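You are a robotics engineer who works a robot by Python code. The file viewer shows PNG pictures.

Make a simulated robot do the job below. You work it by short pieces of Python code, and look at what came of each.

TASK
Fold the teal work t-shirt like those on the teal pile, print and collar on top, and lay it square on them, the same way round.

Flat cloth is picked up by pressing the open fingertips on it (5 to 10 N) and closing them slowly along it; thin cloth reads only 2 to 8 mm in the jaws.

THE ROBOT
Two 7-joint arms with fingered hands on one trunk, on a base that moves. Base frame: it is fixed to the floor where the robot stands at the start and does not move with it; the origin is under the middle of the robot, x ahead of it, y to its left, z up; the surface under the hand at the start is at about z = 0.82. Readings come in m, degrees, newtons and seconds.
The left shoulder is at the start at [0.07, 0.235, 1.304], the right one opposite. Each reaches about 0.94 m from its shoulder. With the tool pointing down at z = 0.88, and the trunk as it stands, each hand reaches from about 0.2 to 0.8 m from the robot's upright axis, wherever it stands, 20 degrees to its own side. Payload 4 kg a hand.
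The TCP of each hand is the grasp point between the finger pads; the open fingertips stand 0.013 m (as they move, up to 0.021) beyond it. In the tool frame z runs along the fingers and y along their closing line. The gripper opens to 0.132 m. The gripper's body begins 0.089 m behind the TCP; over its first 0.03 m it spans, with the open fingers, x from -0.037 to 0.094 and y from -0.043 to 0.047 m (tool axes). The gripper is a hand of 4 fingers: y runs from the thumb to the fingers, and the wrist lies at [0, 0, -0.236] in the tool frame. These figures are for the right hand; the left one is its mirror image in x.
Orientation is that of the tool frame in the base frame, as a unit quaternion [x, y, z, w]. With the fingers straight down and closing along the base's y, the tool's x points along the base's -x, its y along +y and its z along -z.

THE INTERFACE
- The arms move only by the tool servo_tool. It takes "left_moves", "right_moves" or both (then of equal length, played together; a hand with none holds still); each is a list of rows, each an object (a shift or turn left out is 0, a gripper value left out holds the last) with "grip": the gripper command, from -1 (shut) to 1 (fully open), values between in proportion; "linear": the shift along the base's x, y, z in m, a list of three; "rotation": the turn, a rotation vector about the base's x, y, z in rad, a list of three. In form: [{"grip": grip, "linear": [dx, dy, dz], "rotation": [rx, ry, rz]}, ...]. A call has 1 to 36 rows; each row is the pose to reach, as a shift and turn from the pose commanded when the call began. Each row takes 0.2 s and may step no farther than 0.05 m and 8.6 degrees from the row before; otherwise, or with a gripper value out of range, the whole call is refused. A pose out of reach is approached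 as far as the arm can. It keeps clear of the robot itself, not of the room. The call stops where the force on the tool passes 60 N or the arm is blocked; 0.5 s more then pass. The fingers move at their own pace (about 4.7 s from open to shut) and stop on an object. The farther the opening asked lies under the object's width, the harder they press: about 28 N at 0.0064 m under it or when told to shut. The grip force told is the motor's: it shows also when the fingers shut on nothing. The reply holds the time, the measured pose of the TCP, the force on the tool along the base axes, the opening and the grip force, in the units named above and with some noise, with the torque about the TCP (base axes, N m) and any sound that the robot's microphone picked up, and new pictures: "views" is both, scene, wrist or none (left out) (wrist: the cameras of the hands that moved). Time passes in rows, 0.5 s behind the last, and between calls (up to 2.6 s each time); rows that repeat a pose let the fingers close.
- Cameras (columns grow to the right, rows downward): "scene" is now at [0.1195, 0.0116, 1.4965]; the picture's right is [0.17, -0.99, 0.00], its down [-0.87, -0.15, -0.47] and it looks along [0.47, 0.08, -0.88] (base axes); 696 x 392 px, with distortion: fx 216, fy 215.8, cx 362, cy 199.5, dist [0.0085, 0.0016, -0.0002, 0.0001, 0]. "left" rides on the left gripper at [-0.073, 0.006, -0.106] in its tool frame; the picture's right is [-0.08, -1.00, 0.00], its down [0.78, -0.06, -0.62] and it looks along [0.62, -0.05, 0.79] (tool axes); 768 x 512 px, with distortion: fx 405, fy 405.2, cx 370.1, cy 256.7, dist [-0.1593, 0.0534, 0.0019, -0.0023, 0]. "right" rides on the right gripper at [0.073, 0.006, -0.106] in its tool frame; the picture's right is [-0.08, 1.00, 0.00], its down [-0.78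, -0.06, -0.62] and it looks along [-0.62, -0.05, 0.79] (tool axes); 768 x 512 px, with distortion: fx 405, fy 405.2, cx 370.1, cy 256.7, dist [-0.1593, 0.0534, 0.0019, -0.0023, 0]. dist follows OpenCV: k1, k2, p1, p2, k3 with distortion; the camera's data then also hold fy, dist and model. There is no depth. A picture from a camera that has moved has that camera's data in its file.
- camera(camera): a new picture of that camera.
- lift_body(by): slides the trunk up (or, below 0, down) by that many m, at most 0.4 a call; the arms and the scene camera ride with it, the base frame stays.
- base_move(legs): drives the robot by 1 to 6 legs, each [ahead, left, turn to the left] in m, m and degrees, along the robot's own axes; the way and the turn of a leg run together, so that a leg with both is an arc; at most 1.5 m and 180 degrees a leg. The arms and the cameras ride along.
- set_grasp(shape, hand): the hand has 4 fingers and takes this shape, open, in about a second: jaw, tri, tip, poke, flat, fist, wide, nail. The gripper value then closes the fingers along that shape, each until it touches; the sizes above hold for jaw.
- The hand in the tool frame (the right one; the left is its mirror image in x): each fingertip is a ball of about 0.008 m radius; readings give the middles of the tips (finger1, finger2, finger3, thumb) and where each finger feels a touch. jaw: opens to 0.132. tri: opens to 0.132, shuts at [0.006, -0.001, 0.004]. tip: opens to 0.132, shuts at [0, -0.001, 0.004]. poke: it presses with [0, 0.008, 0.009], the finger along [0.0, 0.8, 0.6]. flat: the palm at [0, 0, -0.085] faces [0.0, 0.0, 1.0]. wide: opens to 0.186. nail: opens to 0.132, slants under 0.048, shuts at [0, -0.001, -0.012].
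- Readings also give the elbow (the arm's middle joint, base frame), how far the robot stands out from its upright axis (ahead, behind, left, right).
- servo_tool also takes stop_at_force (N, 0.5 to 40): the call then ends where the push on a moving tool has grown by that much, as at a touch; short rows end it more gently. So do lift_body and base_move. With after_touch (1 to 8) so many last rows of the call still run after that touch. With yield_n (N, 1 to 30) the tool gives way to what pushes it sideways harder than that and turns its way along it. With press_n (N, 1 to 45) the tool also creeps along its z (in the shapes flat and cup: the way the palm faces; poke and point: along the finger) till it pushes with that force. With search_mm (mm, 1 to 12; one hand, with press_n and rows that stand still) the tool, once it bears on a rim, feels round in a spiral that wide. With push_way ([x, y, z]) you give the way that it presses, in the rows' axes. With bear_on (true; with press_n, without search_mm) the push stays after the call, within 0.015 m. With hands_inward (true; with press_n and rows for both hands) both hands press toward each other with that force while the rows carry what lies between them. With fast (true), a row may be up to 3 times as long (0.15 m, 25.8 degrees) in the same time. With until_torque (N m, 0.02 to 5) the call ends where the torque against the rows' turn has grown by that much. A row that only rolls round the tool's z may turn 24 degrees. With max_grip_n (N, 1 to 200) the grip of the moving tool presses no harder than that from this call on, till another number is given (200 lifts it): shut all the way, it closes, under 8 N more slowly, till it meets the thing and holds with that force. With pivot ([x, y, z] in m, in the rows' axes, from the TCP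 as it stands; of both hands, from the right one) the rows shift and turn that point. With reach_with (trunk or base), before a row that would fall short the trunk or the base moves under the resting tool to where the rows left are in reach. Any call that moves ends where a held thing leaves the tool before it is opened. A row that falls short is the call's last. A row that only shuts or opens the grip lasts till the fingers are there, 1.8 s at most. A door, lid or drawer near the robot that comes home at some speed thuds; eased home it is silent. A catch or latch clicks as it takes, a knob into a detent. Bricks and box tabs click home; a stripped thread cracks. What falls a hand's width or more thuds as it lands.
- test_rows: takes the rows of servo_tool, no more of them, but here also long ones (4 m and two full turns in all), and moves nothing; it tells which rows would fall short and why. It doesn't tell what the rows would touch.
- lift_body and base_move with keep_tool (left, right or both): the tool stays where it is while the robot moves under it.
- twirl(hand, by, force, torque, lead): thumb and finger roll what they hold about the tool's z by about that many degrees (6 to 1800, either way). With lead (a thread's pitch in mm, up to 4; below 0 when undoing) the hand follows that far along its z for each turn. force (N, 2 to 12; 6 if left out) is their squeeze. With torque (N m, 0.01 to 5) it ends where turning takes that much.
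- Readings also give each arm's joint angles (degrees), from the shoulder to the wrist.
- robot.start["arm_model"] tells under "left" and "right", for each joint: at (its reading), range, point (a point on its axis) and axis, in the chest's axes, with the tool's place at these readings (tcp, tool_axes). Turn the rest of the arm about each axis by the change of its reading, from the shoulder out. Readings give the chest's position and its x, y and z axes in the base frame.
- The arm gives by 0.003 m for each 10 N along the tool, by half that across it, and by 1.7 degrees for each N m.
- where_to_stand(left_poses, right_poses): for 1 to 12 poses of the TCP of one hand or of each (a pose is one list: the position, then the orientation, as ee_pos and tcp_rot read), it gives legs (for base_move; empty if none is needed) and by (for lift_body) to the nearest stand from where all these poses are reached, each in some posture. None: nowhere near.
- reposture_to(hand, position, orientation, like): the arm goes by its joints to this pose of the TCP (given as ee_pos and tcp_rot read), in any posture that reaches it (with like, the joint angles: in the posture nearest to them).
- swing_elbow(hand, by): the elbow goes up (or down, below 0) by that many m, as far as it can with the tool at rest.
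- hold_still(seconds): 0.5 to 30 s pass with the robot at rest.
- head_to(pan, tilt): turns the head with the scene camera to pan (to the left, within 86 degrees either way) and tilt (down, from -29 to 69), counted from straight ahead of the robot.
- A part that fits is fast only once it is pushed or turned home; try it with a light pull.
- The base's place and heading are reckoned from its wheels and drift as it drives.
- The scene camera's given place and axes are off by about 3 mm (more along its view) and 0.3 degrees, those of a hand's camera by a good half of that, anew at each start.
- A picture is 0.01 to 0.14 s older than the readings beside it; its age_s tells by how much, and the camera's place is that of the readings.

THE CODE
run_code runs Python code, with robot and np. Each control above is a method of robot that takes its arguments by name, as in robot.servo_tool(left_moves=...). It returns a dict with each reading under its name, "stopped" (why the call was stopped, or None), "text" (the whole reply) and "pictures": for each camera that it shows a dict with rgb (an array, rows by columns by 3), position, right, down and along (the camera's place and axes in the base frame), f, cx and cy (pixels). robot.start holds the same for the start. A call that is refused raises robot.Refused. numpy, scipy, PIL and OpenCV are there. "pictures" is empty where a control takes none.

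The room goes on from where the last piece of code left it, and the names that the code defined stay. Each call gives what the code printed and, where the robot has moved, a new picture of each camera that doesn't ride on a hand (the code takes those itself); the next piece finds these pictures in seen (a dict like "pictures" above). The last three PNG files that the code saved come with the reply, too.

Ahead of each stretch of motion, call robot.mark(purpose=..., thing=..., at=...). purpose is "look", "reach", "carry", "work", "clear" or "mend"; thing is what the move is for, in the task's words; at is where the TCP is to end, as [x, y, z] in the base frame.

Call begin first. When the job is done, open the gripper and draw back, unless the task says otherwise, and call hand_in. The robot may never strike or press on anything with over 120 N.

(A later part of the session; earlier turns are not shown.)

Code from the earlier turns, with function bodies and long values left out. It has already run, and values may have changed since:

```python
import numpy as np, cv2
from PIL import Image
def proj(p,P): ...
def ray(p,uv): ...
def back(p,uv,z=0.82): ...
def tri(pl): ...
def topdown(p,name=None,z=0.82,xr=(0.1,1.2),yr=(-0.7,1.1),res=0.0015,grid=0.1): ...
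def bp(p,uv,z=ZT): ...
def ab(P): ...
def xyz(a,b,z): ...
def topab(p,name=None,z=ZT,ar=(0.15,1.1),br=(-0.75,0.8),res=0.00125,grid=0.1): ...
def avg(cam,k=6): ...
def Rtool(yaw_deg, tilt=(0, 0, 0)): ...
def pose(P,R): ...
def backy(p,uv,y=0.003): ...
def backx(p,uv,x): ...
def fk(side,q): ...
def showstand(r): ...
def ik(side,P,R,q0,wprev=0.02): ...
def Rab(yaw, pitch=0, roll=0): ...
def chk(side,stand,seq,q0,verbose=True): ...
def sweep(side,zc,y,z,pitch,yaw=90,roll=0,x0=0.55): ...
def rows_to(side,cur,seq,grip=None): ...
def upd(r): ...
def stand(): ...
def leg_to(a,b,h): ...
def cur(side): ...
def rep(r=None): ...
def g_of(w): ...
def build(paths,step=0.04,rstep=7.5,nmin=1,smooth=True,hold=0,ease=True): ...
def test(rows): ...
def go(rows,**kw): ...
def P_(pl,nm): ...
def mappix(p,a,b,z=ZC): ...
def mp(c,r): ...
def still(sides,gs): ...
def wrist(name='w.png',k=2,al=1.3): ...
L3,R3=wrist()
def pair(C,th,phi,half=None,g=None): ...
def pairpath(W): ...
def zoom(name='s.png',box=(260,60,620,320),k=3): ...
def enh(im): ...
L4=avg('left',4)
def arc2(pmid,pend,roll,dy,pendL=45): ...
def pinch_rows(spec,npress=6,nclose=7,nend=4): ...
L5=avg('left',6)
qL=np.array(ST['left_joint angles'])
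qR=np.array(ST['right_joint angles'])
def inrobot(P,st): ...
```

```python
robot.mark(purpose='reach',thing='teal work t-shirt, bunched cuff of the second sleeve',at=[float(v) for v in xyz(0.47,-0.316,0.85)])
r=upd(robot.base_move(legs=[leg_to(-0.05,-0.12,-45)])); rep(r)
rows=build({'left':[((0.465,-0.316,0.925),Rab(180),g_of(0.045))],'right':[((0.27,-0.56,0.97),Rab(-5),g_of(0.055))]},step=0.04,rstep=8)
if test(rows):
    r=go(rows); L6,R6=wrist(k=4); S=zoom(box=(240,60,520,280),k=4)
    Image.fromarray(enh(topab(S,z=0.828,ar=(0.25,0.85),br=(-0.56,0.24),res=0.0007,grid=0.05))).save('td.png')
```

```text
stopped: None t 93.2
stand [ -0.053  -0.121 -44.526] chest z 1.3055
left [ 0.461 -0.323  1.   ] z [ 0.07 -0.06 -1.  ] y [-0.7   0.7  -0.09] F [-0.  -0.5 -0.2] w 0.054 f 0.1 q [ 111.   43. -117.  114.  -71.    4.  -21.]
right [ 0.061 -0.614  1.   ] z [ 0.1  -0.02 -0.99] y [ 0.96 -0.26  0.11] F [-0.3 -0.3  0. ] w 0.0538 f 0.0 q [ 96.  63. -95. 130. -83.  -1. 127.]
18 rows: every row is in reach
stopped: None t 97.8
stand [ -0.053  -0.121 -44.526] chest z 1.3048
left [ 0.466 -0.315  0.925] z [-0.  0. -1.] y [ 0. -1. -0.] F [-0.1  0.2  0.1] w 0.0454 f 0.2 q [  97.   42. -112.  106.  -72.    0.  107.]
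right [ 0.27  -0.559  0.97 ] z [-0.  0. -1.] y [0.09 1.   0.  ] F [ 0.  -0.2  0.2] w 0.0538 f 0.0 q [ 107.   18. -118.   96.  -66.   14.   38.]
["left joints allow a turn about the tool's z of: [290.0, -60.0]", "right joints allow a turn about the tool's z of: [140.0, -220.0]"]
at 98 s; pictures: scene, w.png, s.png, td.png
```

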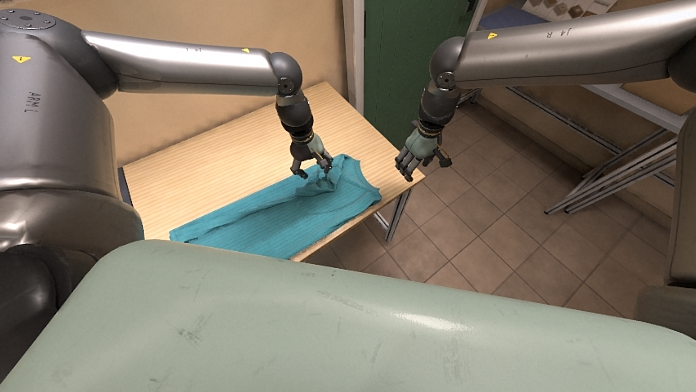

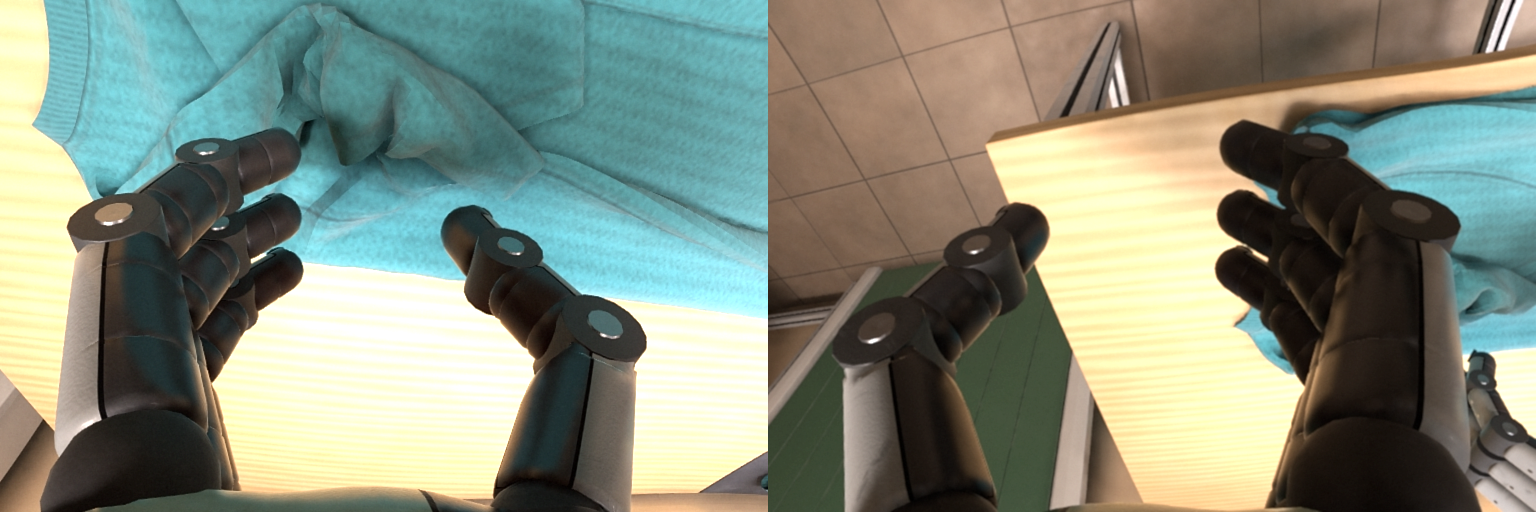

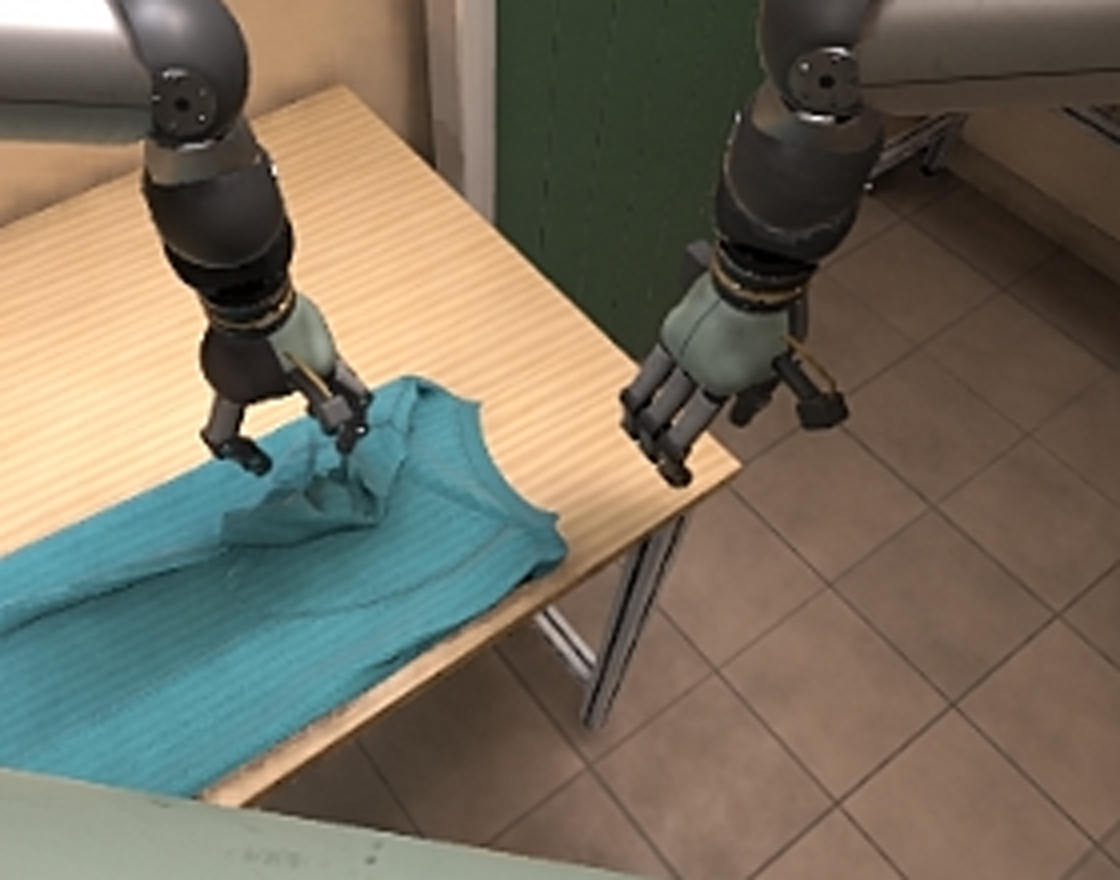

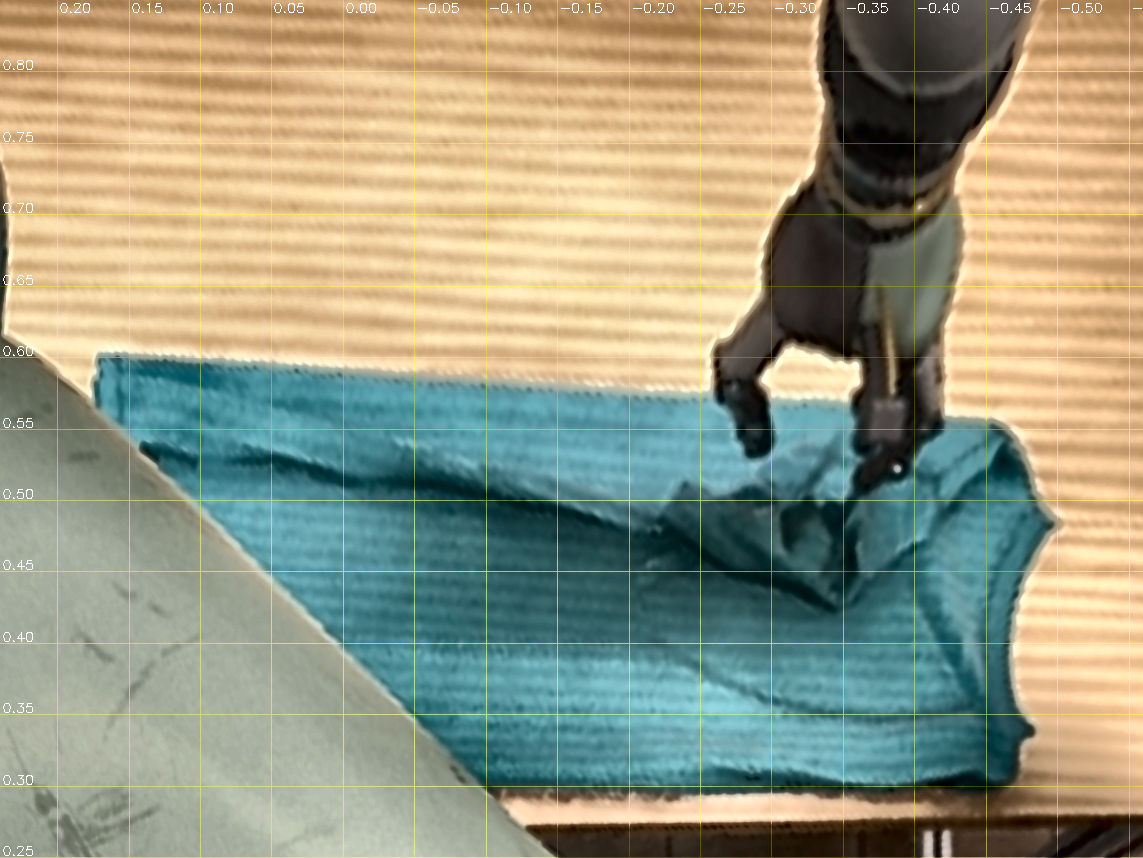

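```python
L6=avg('left',8); S=avg('scene',10)
Image.fromarray(cv2.resize(enh(L6['rgb'])[0:280,130:600],None,fx=2.8,fy=2.8,interpolation=cv2.INTER_CUBIC)).save('l.png')
Image.fromarray(cv2.resize(enh(S['rgb'])[150:215,285:365],None,fx=13,fy=13,interpolation=cv2.INTER_CUBIC)).save('s.png')
P_([(L6,(345,164)),(L5,(180+398/5-0.4,320+527/5-0.4))],'tip A')
P_([(L6,(511,196)),(L5,(180+468/5-0.4,320+337/5-0.4))],'corner B')
P_([(L6,(345,164)),(S,(285+(326/4+240-285),60+468/4))],'tip A s')
```

```text
tip A [ 0.473 -0.323  0.846] [array([  6.4, -13.8]), array([5. , 3.2])]
corner B [ 0.492 -0.236  0.844] [array([ 0.2, -0.4]), array([0.2, 0.1])]
tip A s [ 0.46  -0.325  0.889] [array([-2.2, -2.3]), array([-0.4, -0.1])]
at 98 s; pictures: l.png, s.png
```

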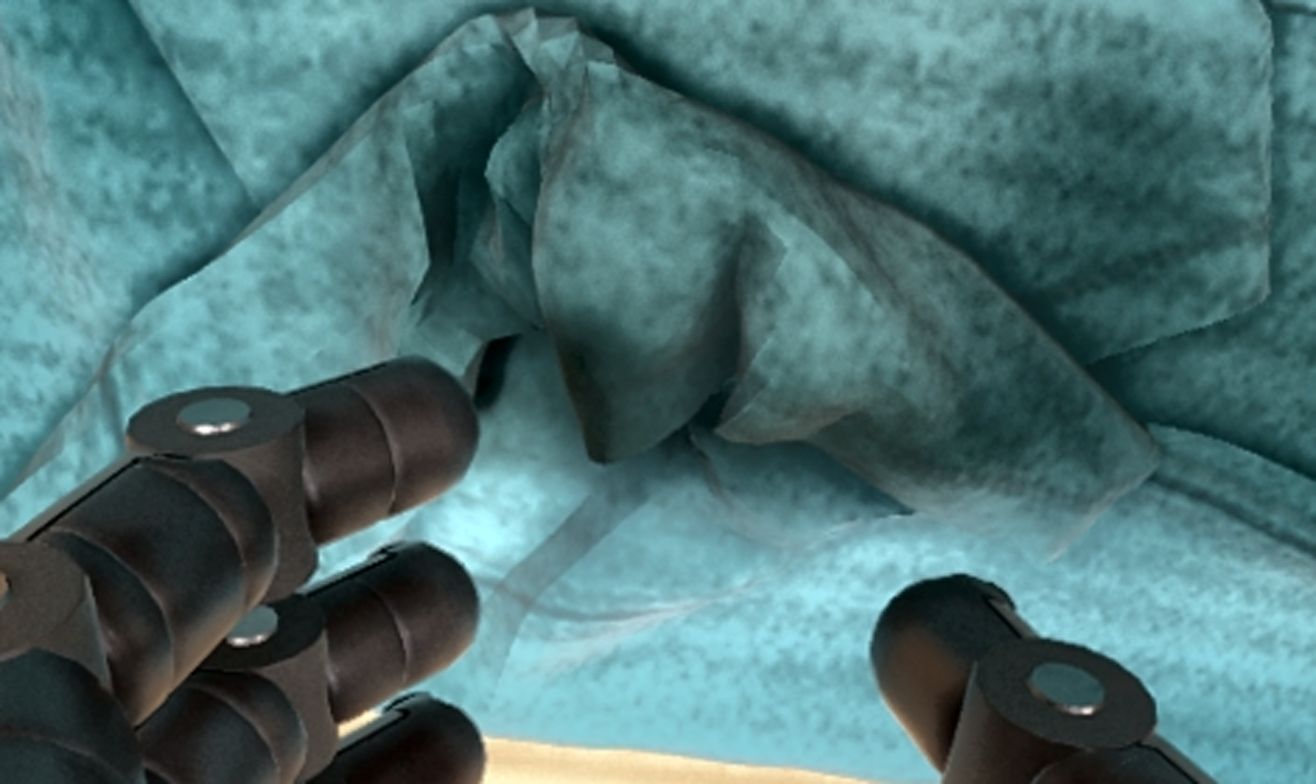

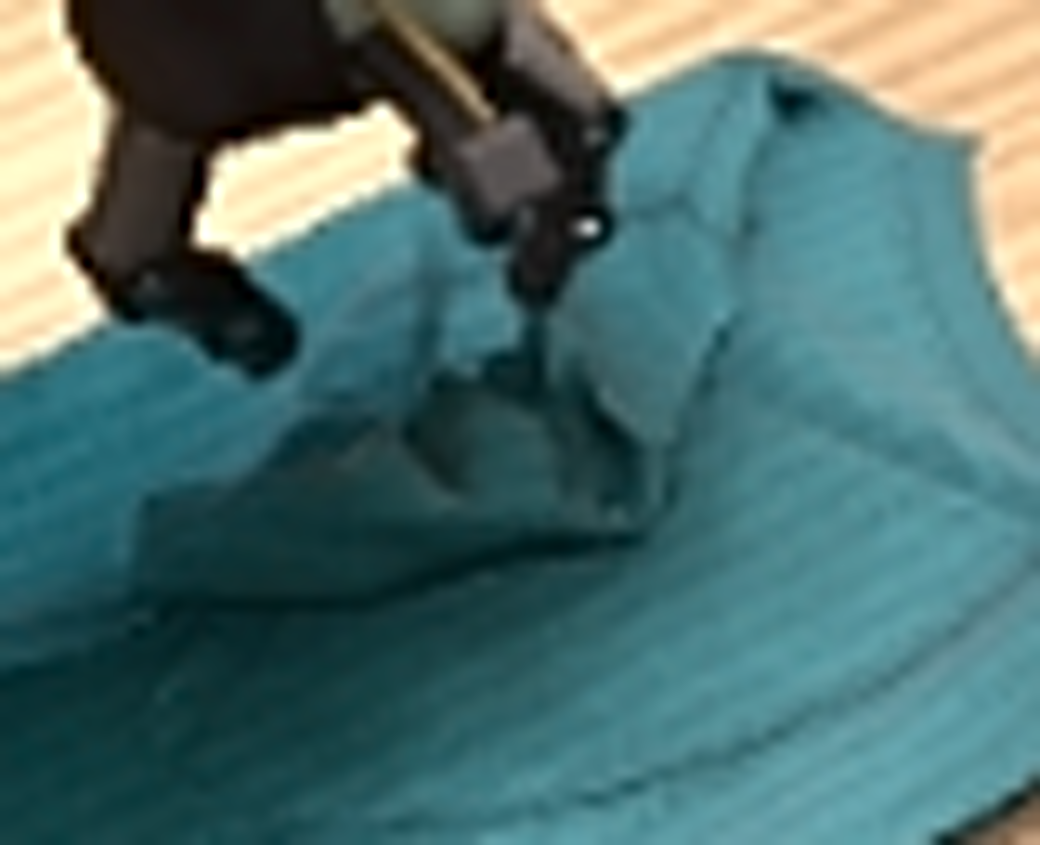

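```python
tipL6=(130+600/2.8-0.3,460/2.8-0.3)
P_([(L6,tipL6),(S,(285+520/13-0.46,150+354/13-0.46))],'tip A (S)')
im=cv2.resize(enh(L5['rgb'])[390:480,210:320],None,fx=10,fy=10,interpolation=cv2.INTER_CUBIC)
for z in (0.845,0.855,0.865,0.875,0.885):
    X=back(L6,tipL6,z); u=proj(L5,X); print(z,ab(X).round(3))
    cv2.circle(im,(int((u[0]-210+0.5)*10),int((u[1]-390+0.5)*10)),5,(255,0,0),-1); cv2.putText(im,str(z),(int((u[0]-210)*10)+12,int((u[1]-390)*10)),0,0.5,(255,255,0),1)
Image.fromarray(im).save('l.png')
```

```text
tip A (S) [ 0.45  -0.328  0.902] [array([-11.3, -13. ]), array([-1.7, -0.5])]
0.845 [ 0.481 -0.326  0.845]
0.855 [ 0.477 -0.326  0.855]
0.865 [ 0.472 -0.325  0.865]
0.875 [ 0.467 -0.325  0.875]
0.885 [ 0.462 -0.325  0.885]
at 98 s; pictures: l.png
```

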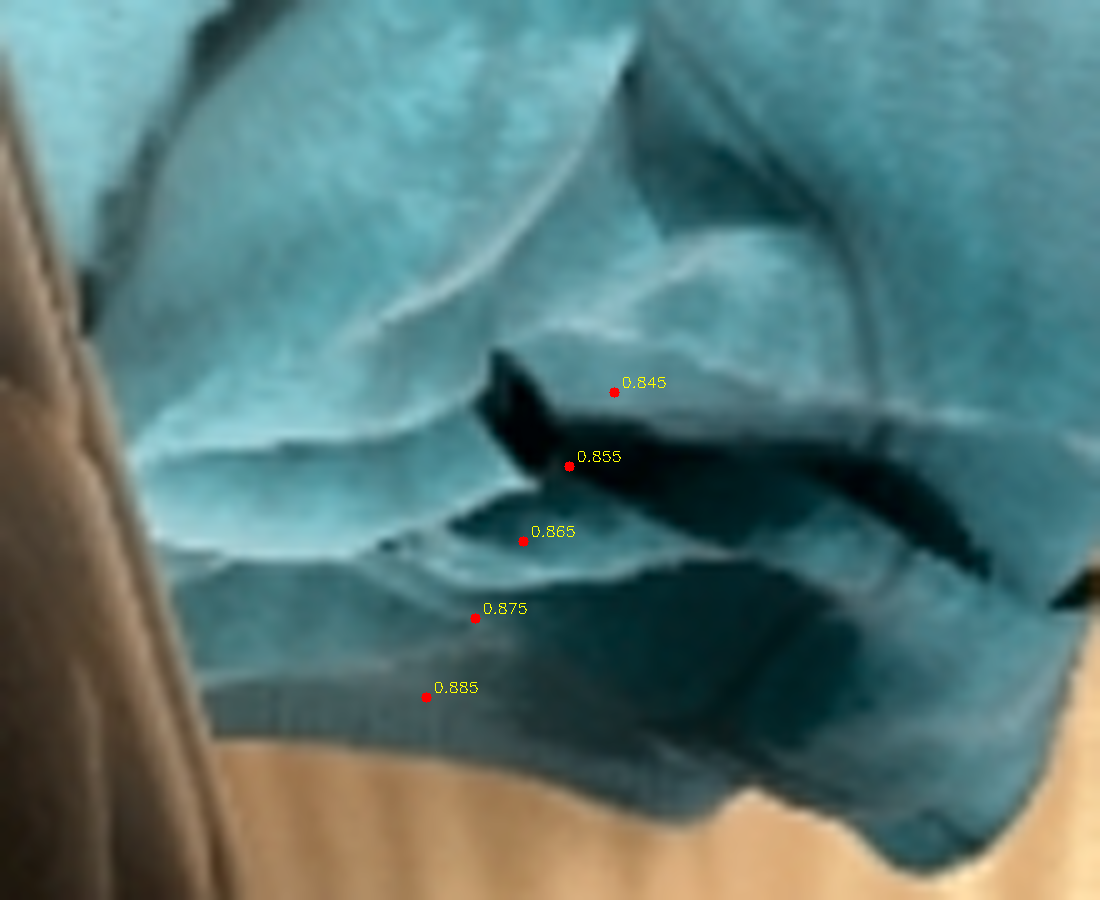

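```python
r=go(build({'left':[((0.461,-0.319,0.856),Rab(180),g_of(0.04))]},step=0.025))
r=go(still(('left',),[g_of(0.025),g_of(0.013),-1,-1,-1]),max_grip_n=12)
print([l for l in r['text'].split('\n') if 'touch' in l or 'left_fingertips' in l or 'mean' in l])
L6=avg('left',3); Image.fromarray(cv2.convertScaleAbs(L6['rgb'],alpha=1.4)).save('l.png')
```

```text
stopped: None t 99.1
stand [ -0.053  -0.121 -44.526] chest z 1.3048
left [ 0.46  -0.318  0.856] z [ 0. -0. -1.] y [-0. -1.  0.] F [ 0.4 -0.2  0.2] w 0.0403 f 0.0 q [  89.   40. -114.  101.  -66.   -6.  104.]
right [ 0.27  -0.559  0.971] z [-0.  0. -1.] y [0.09 1.   0.  ] F [ 0.1 -0.   0.5] w 0.0538 f 0.0 q [ 107.   18. -118.   96.  -66.   14.   38.]
["left joints allow a turn about the tool's z of: [280.0, -70.0]"]
stopped: None t 101.3
stand [ -0.053  -0.121 -44.526] chest z 1.3048
left [ 0.46  -0.318  0.856] z [ 0. -0. -1.] y [-0. -1.  0.] F [ 0.1 -0.4  0.2] w 0.0095 f 11.5 q [  89.   40. -114.  101.  -66.   -5.  105.]
right [ 0.27  -0.559  0.97 ] z [-0.  0. -1.] y [0.09 1.   0.  ] F [ 0.  -0.1  0.3] w 0.0538 f 0.0 q [ 107.   18. -118.   96.  -66.   14.   38.]
["left joints allow a turn about the tool's z of: [280.0, -70.0]"]
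['left_mean force: [0.09, -0.08, 0.31]', 'left_fingertips: [[-0.0231, 0.0071, 0.0042], [0.0004, 0.013, 0.0039], [0.0228, 0.0079, 0.0033], [-0.0002, -0.0067, 0.0004]]', 'right_mean force: [0.03, -0.11, 0.22]']
at 101 s; pictures: scene, l.png
```

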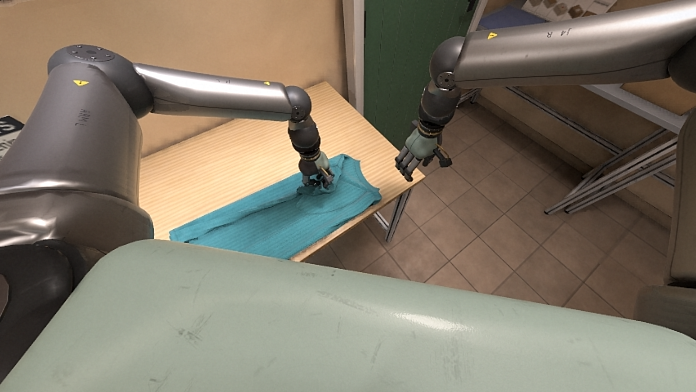

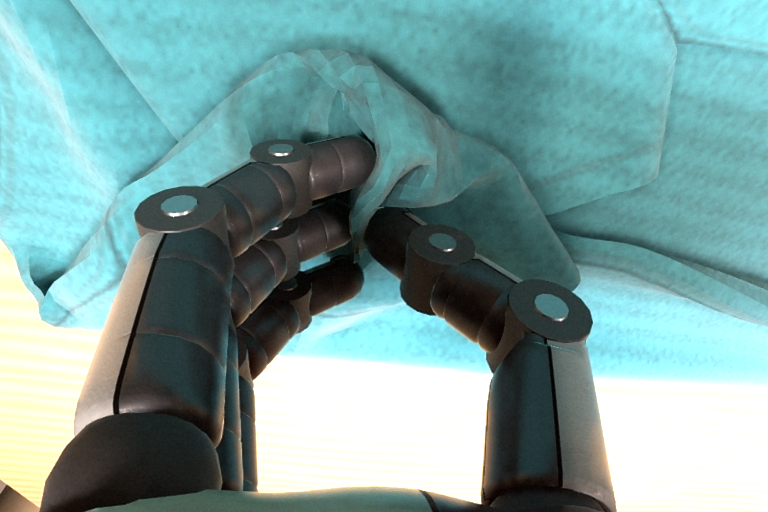

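```python
robot.mark(purpose='mend',thing='teal work t-shirt: straighten the second sleeve',at=[float(v) for v in xyz(0.365,-0.325,0.862)])
rows=build({'left':[((0.44,-0.32,0.885),Rab(180,12)),((0.40,-0.323,0.888),Rab(180,28)),((0.368,-0.325,0.866),Rab(180,38))]},step=0.02,rstep=6)
if test(rows):
    r=go(rows); L6=avg('left',3); Image.fromarray(cv2.convertScaleAbs(L6['rgb'],alpha=1.3)).save('l.png')
    S=avg('scene',6); Image.fromarray(enh(topab(S,z=0.828,ar=(0.25,0.85),br=(-0.56,0.24),res=0.0007,grid=0.05))).save('td.png')
```

```text
8 rows: every row is in reach
stopped: None t 103.4
stand [ -0.053  -0.121 -44.526] chest z 1.3056
left [ 0.368 -0.326  0.867] z [ 0.62 -0.   -0.79] y [-0. -1. -0.] F [ 0.6 -0.1  0.1] w 0.0039 f 12.2 q [  96.   -8. -137.  114.  -82.  -22.  171.]
right [ 0.269 -0.56   0.971] z [-0.  0. -1.] y [0.09 1.   0.  ] F [ 0.5 -0.6  0.7] w 0.0538 f 0.1 q [ 107.   18. -118.   96.  -66.   14.   37.]
["left joints allow a turn about the tool's z of: [340.0, 0.0]"]
at 104 s; pictures: scene, l.png, td.png
```

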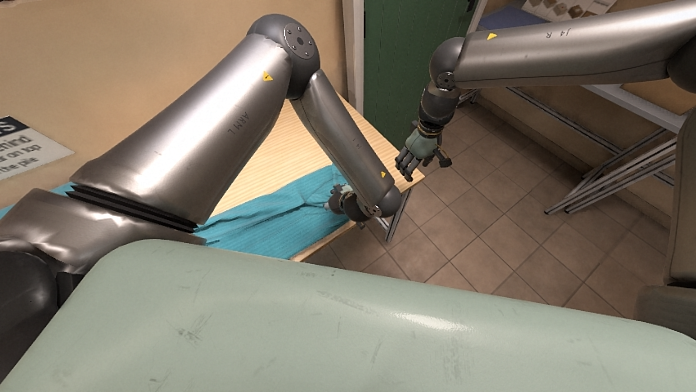

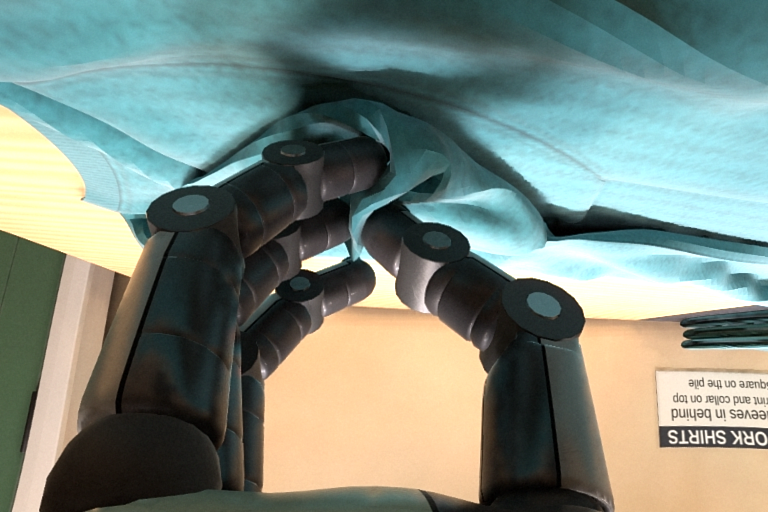

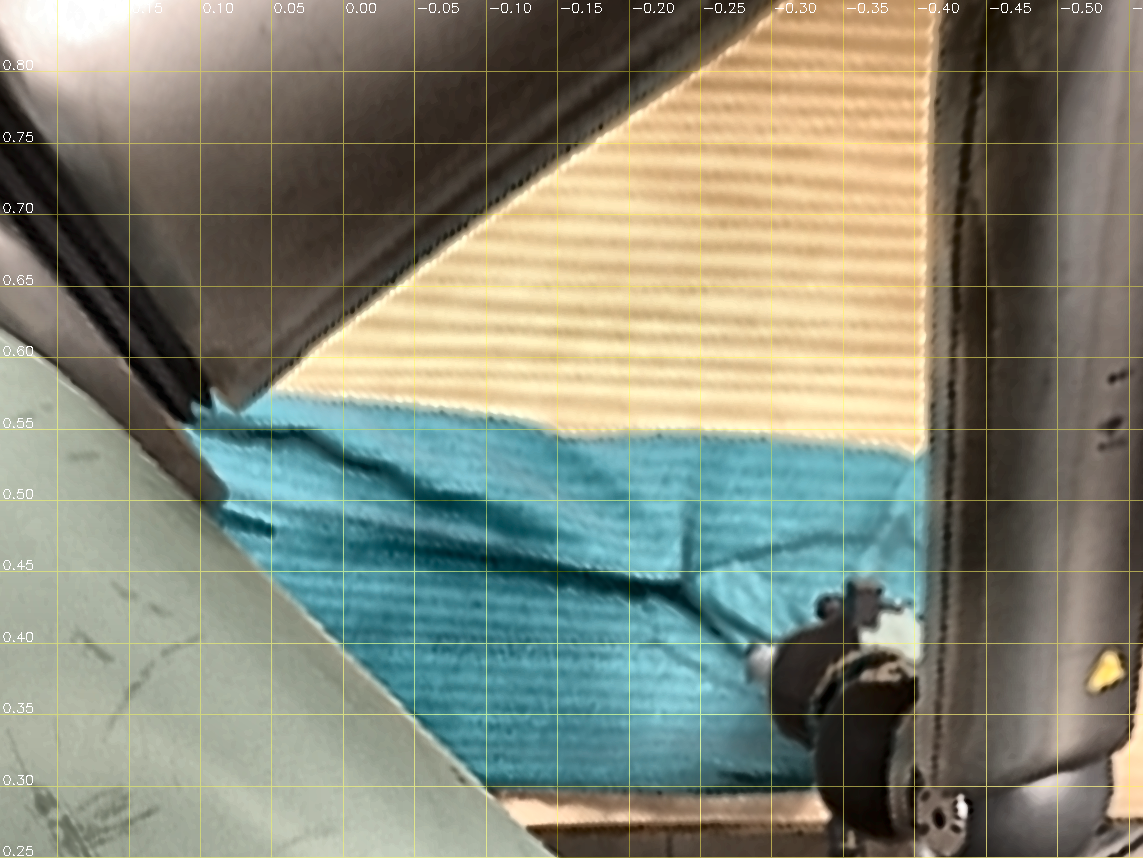

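```python
robot.mark(purpose='mend',thing='teal work t-shirt: roll the second fold back out and straighten the sleeve',at=[float(v) for v in xyz(0.50,-0.325,0.965)])
rows=build({'left':[((0.41,-0.325,0.91),Rab(180,36)),((0.46,-0.325,0.95),Rab(180,36)),((0.50,-0.325,0.965),Rab(180,38))]},step=0.025,rstep=6)
if test(rows):
    r=go(rows); L6=avg('left',3); Image.fromarray(cv2.convertScaleAbs(L6['rgb'],alpha=1.3)).save('l.png')
    S=zoom(box=(160,100,440,290),k=4); Image.fromarray(enh(topab(S,z=0.828,ar=(0.25,0.85),br=(-0.56,0.24),res=0.0007,grid=0.05))).save('td.png')
```

```text
8 rows: every row is in reach
stopped: None t 106.2
stand [ -0.053  -0.121 -44.526] chest z 1.3062
left [ 0.501 -0.324  0.965] z [ 0.61  0.01 -0.79] y [ 0. -1. -0.] F [ 0.1  0.  -0.4] w 0.0039 f 11.8 q [ 115.   13. -139.  118.  -72.  -20.  145.]
right [ 0.27 -0.56  0.97] z [-0.  0. -1.] y [0.09 1.   0.  ] F [-0.2 -0.   0.2] w 0.0538 f 0.1 q [ 107.   18. -118.   96.  -66.   14.   37.]
["left joints allow a turn about the tool's z of: [320.0, -30.0]"]
at 106 s; pictures: scene, l.png, s.png, td.png
```

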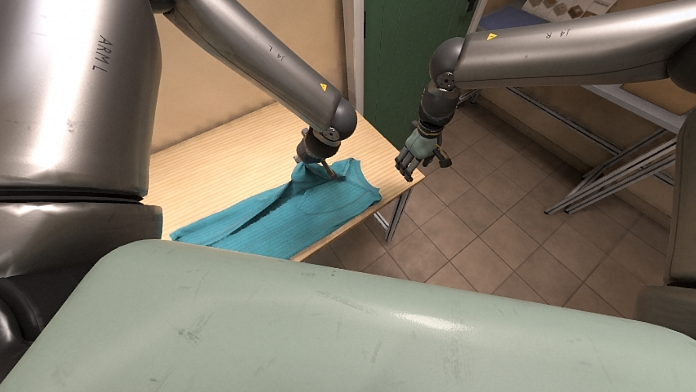

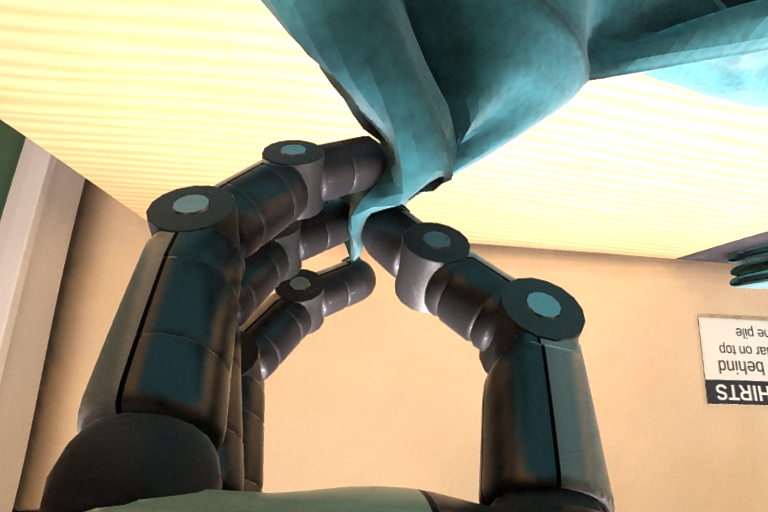

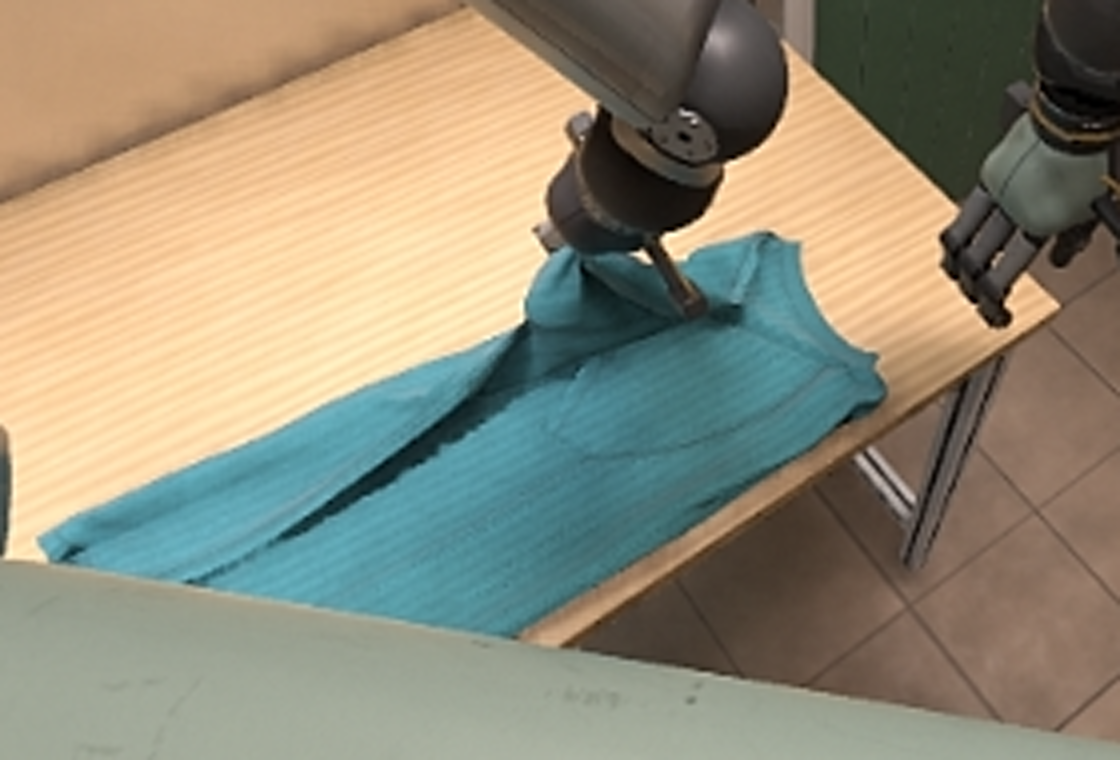

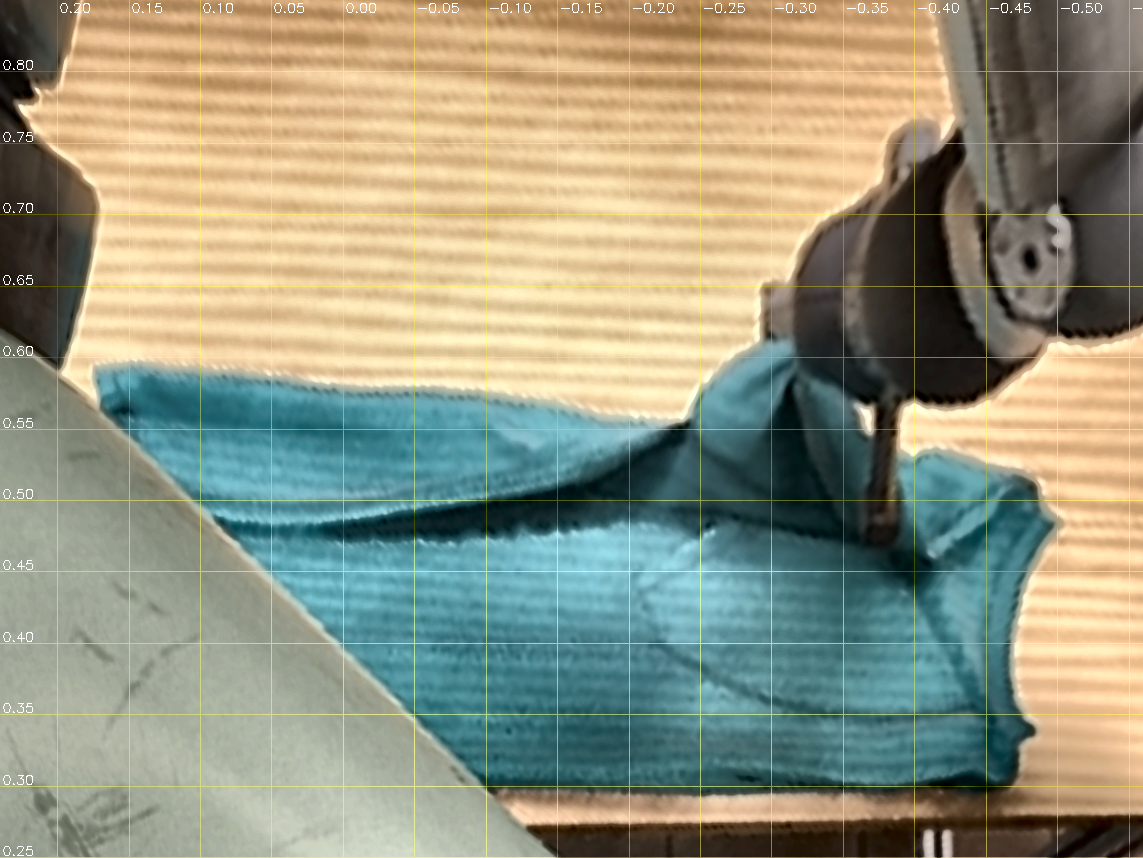

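```python
rows=build({'left':[((0.55,-0.32,1.01),Rab(180,38)),((0.605,-0.318,1.02),Rab(180,38))]},step=0.025,rstep=6)
if test(rows):
    r=go(rows); L6=avg('left',3); Image.fromarray(cv2.convertScaleAbs(L6['rgb'],alpha=1.3)).save('l.png')
    S=zoom(box=(160,100,440,290),k=4); Image.fromarray(enh(topab(S,z=0.828,ar=(0.25,0.85),br=(-0.56,0.24),res=0.0007,grid=0.05))).save('td.png')
```

```text
6 rows: every row is in reach
stopped: None t 108.2
stand [ -0.053  -0.121 -44.526] chest z 1.3052
left [ 0.605 -0.318  1.02 ] z [ 0.62  0.   -0.79] y [ 0. -1.  0.] F [-0.1 -0.2 -0.6] w 0.0039 f 11.8 q [ 119.   30. -137.  110.  -71.  -20.  120.]
right [ 0.27  -0.559  0.971] z [-0.  0. -1.] y [0.09 1.   0.  ] F [-0.3 -0.2 -0.1] w 0.0538 f 0.0 q [ 107.   18. -118.   96.  -66.   14.   38.]
["left joints allow a turn about the tool's z of: [290.0, -50.0]"]
at 109 s; pictures: scene, l.png, s.png, td.png
```

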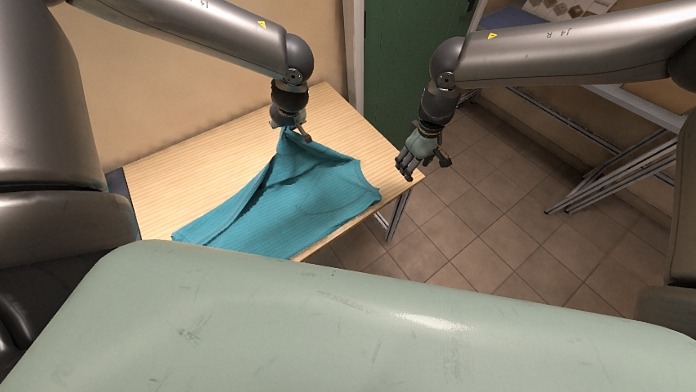

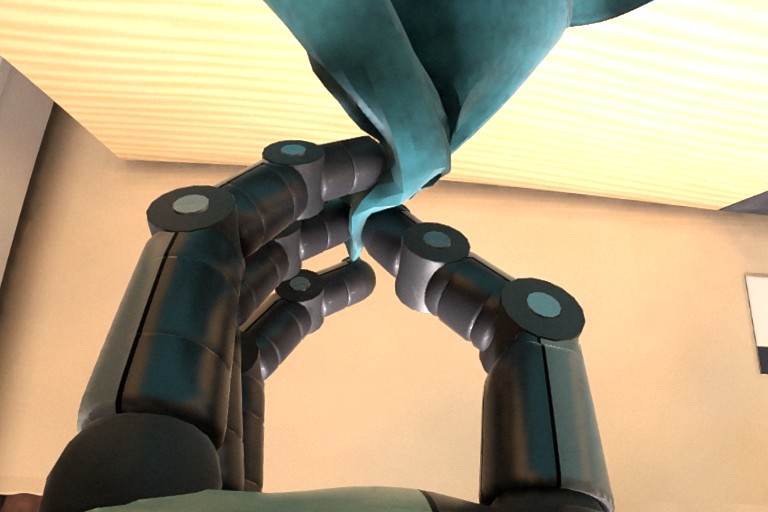

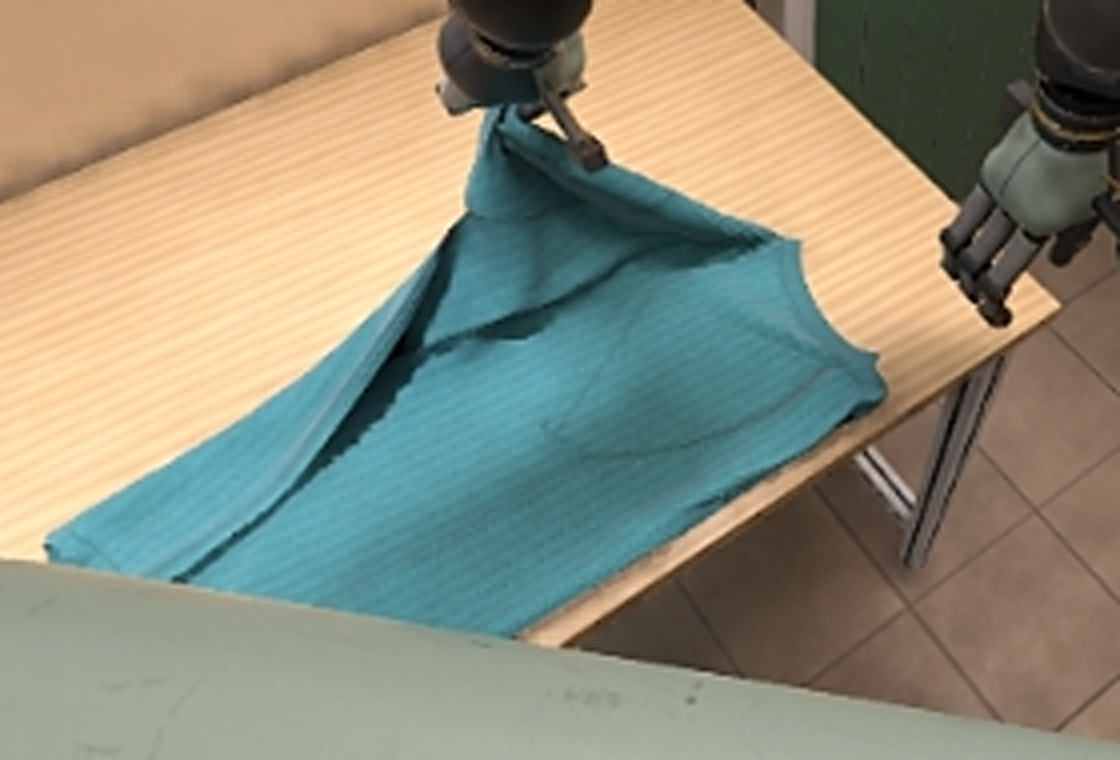

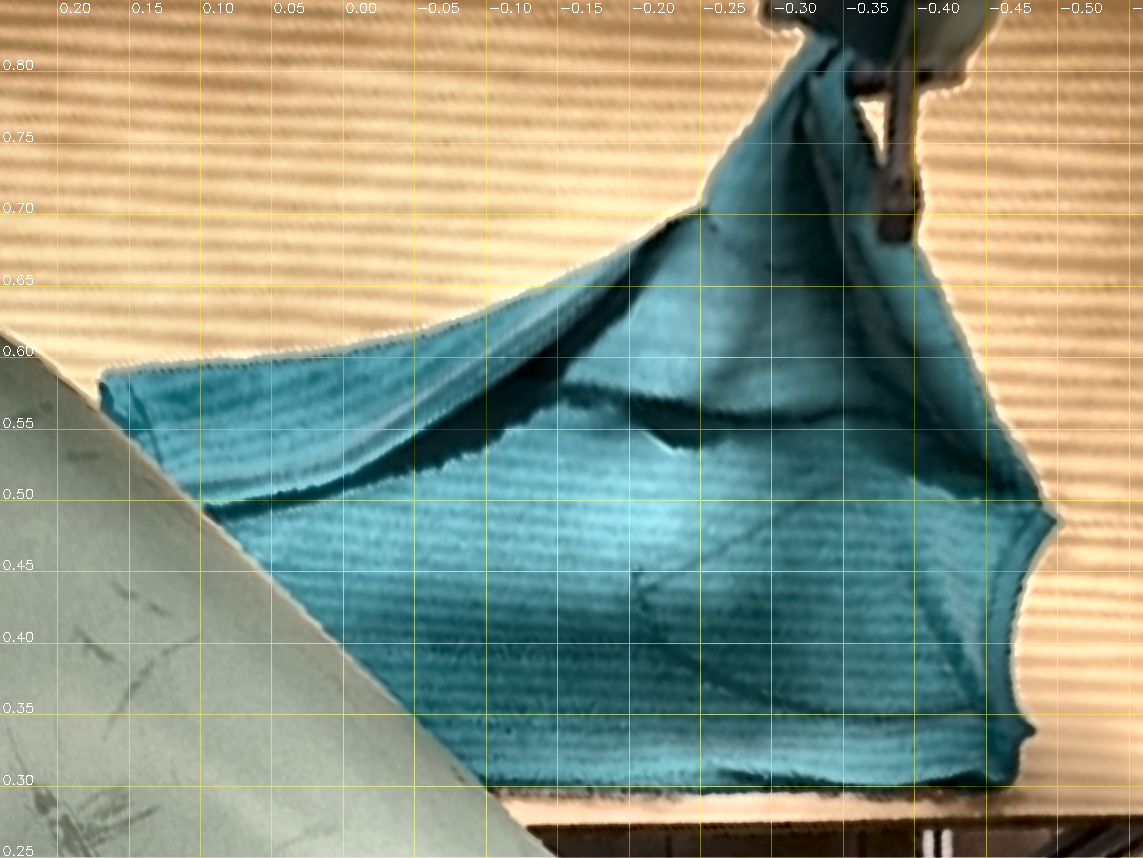

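```python
rows=build({'left':[((0.625,-0.33,0.975),Rab(180,38)),((0.57,-0.335,0.968),Rab(180,39)),((0.49,-0.335,0.945),Rab(180,40)),((0.43,-0.332,0.90),Rab(180,42))]},step=0.025,rstep=6)
if test(rows):
    r=go(rows); L6=avg('left',3); Image.fromarray(cv2.convertScaleAbs(L6['rgb'],alpha=1.3)).save('l.png')
    S=zoom(box=(160,100,440,290),k=4); Image.fromarray(enh(topab(S,z=0.828,ar=(0.25,0.85),br=(-0.56,0.24),res=0.0007,grid=0.05))).save('td.png')
```

```text
12 rows: every row is in reach
stopped: None t 111.7
stand [ -0.053  -0.121 -44.526] chest z 1.3053
left [ 0.429 -0.333  0.899] z [ 0.67 -0.   -0.75] y [-0. -1.  0.] F [ 0.1 -0.4 -0.3] w 0.0036 f 11.8 q [ 103.   -3. -140.  115.  -79.  -23.  164.]
right [ 0.269 -0.56   0.97 ] z [-0.  0. -1.] y [0.09 1.   0.  ] F [-0.2  0.2  0.1] w 0.0538 f 0.1 q [ 107.   18. -118.   96.  -66.   14.   37.]
["left joints allow a turn about the tool's z of: [330.0, -10.0]"]
at 112 s; pictures: scene, l.png, s.png, td.png
```

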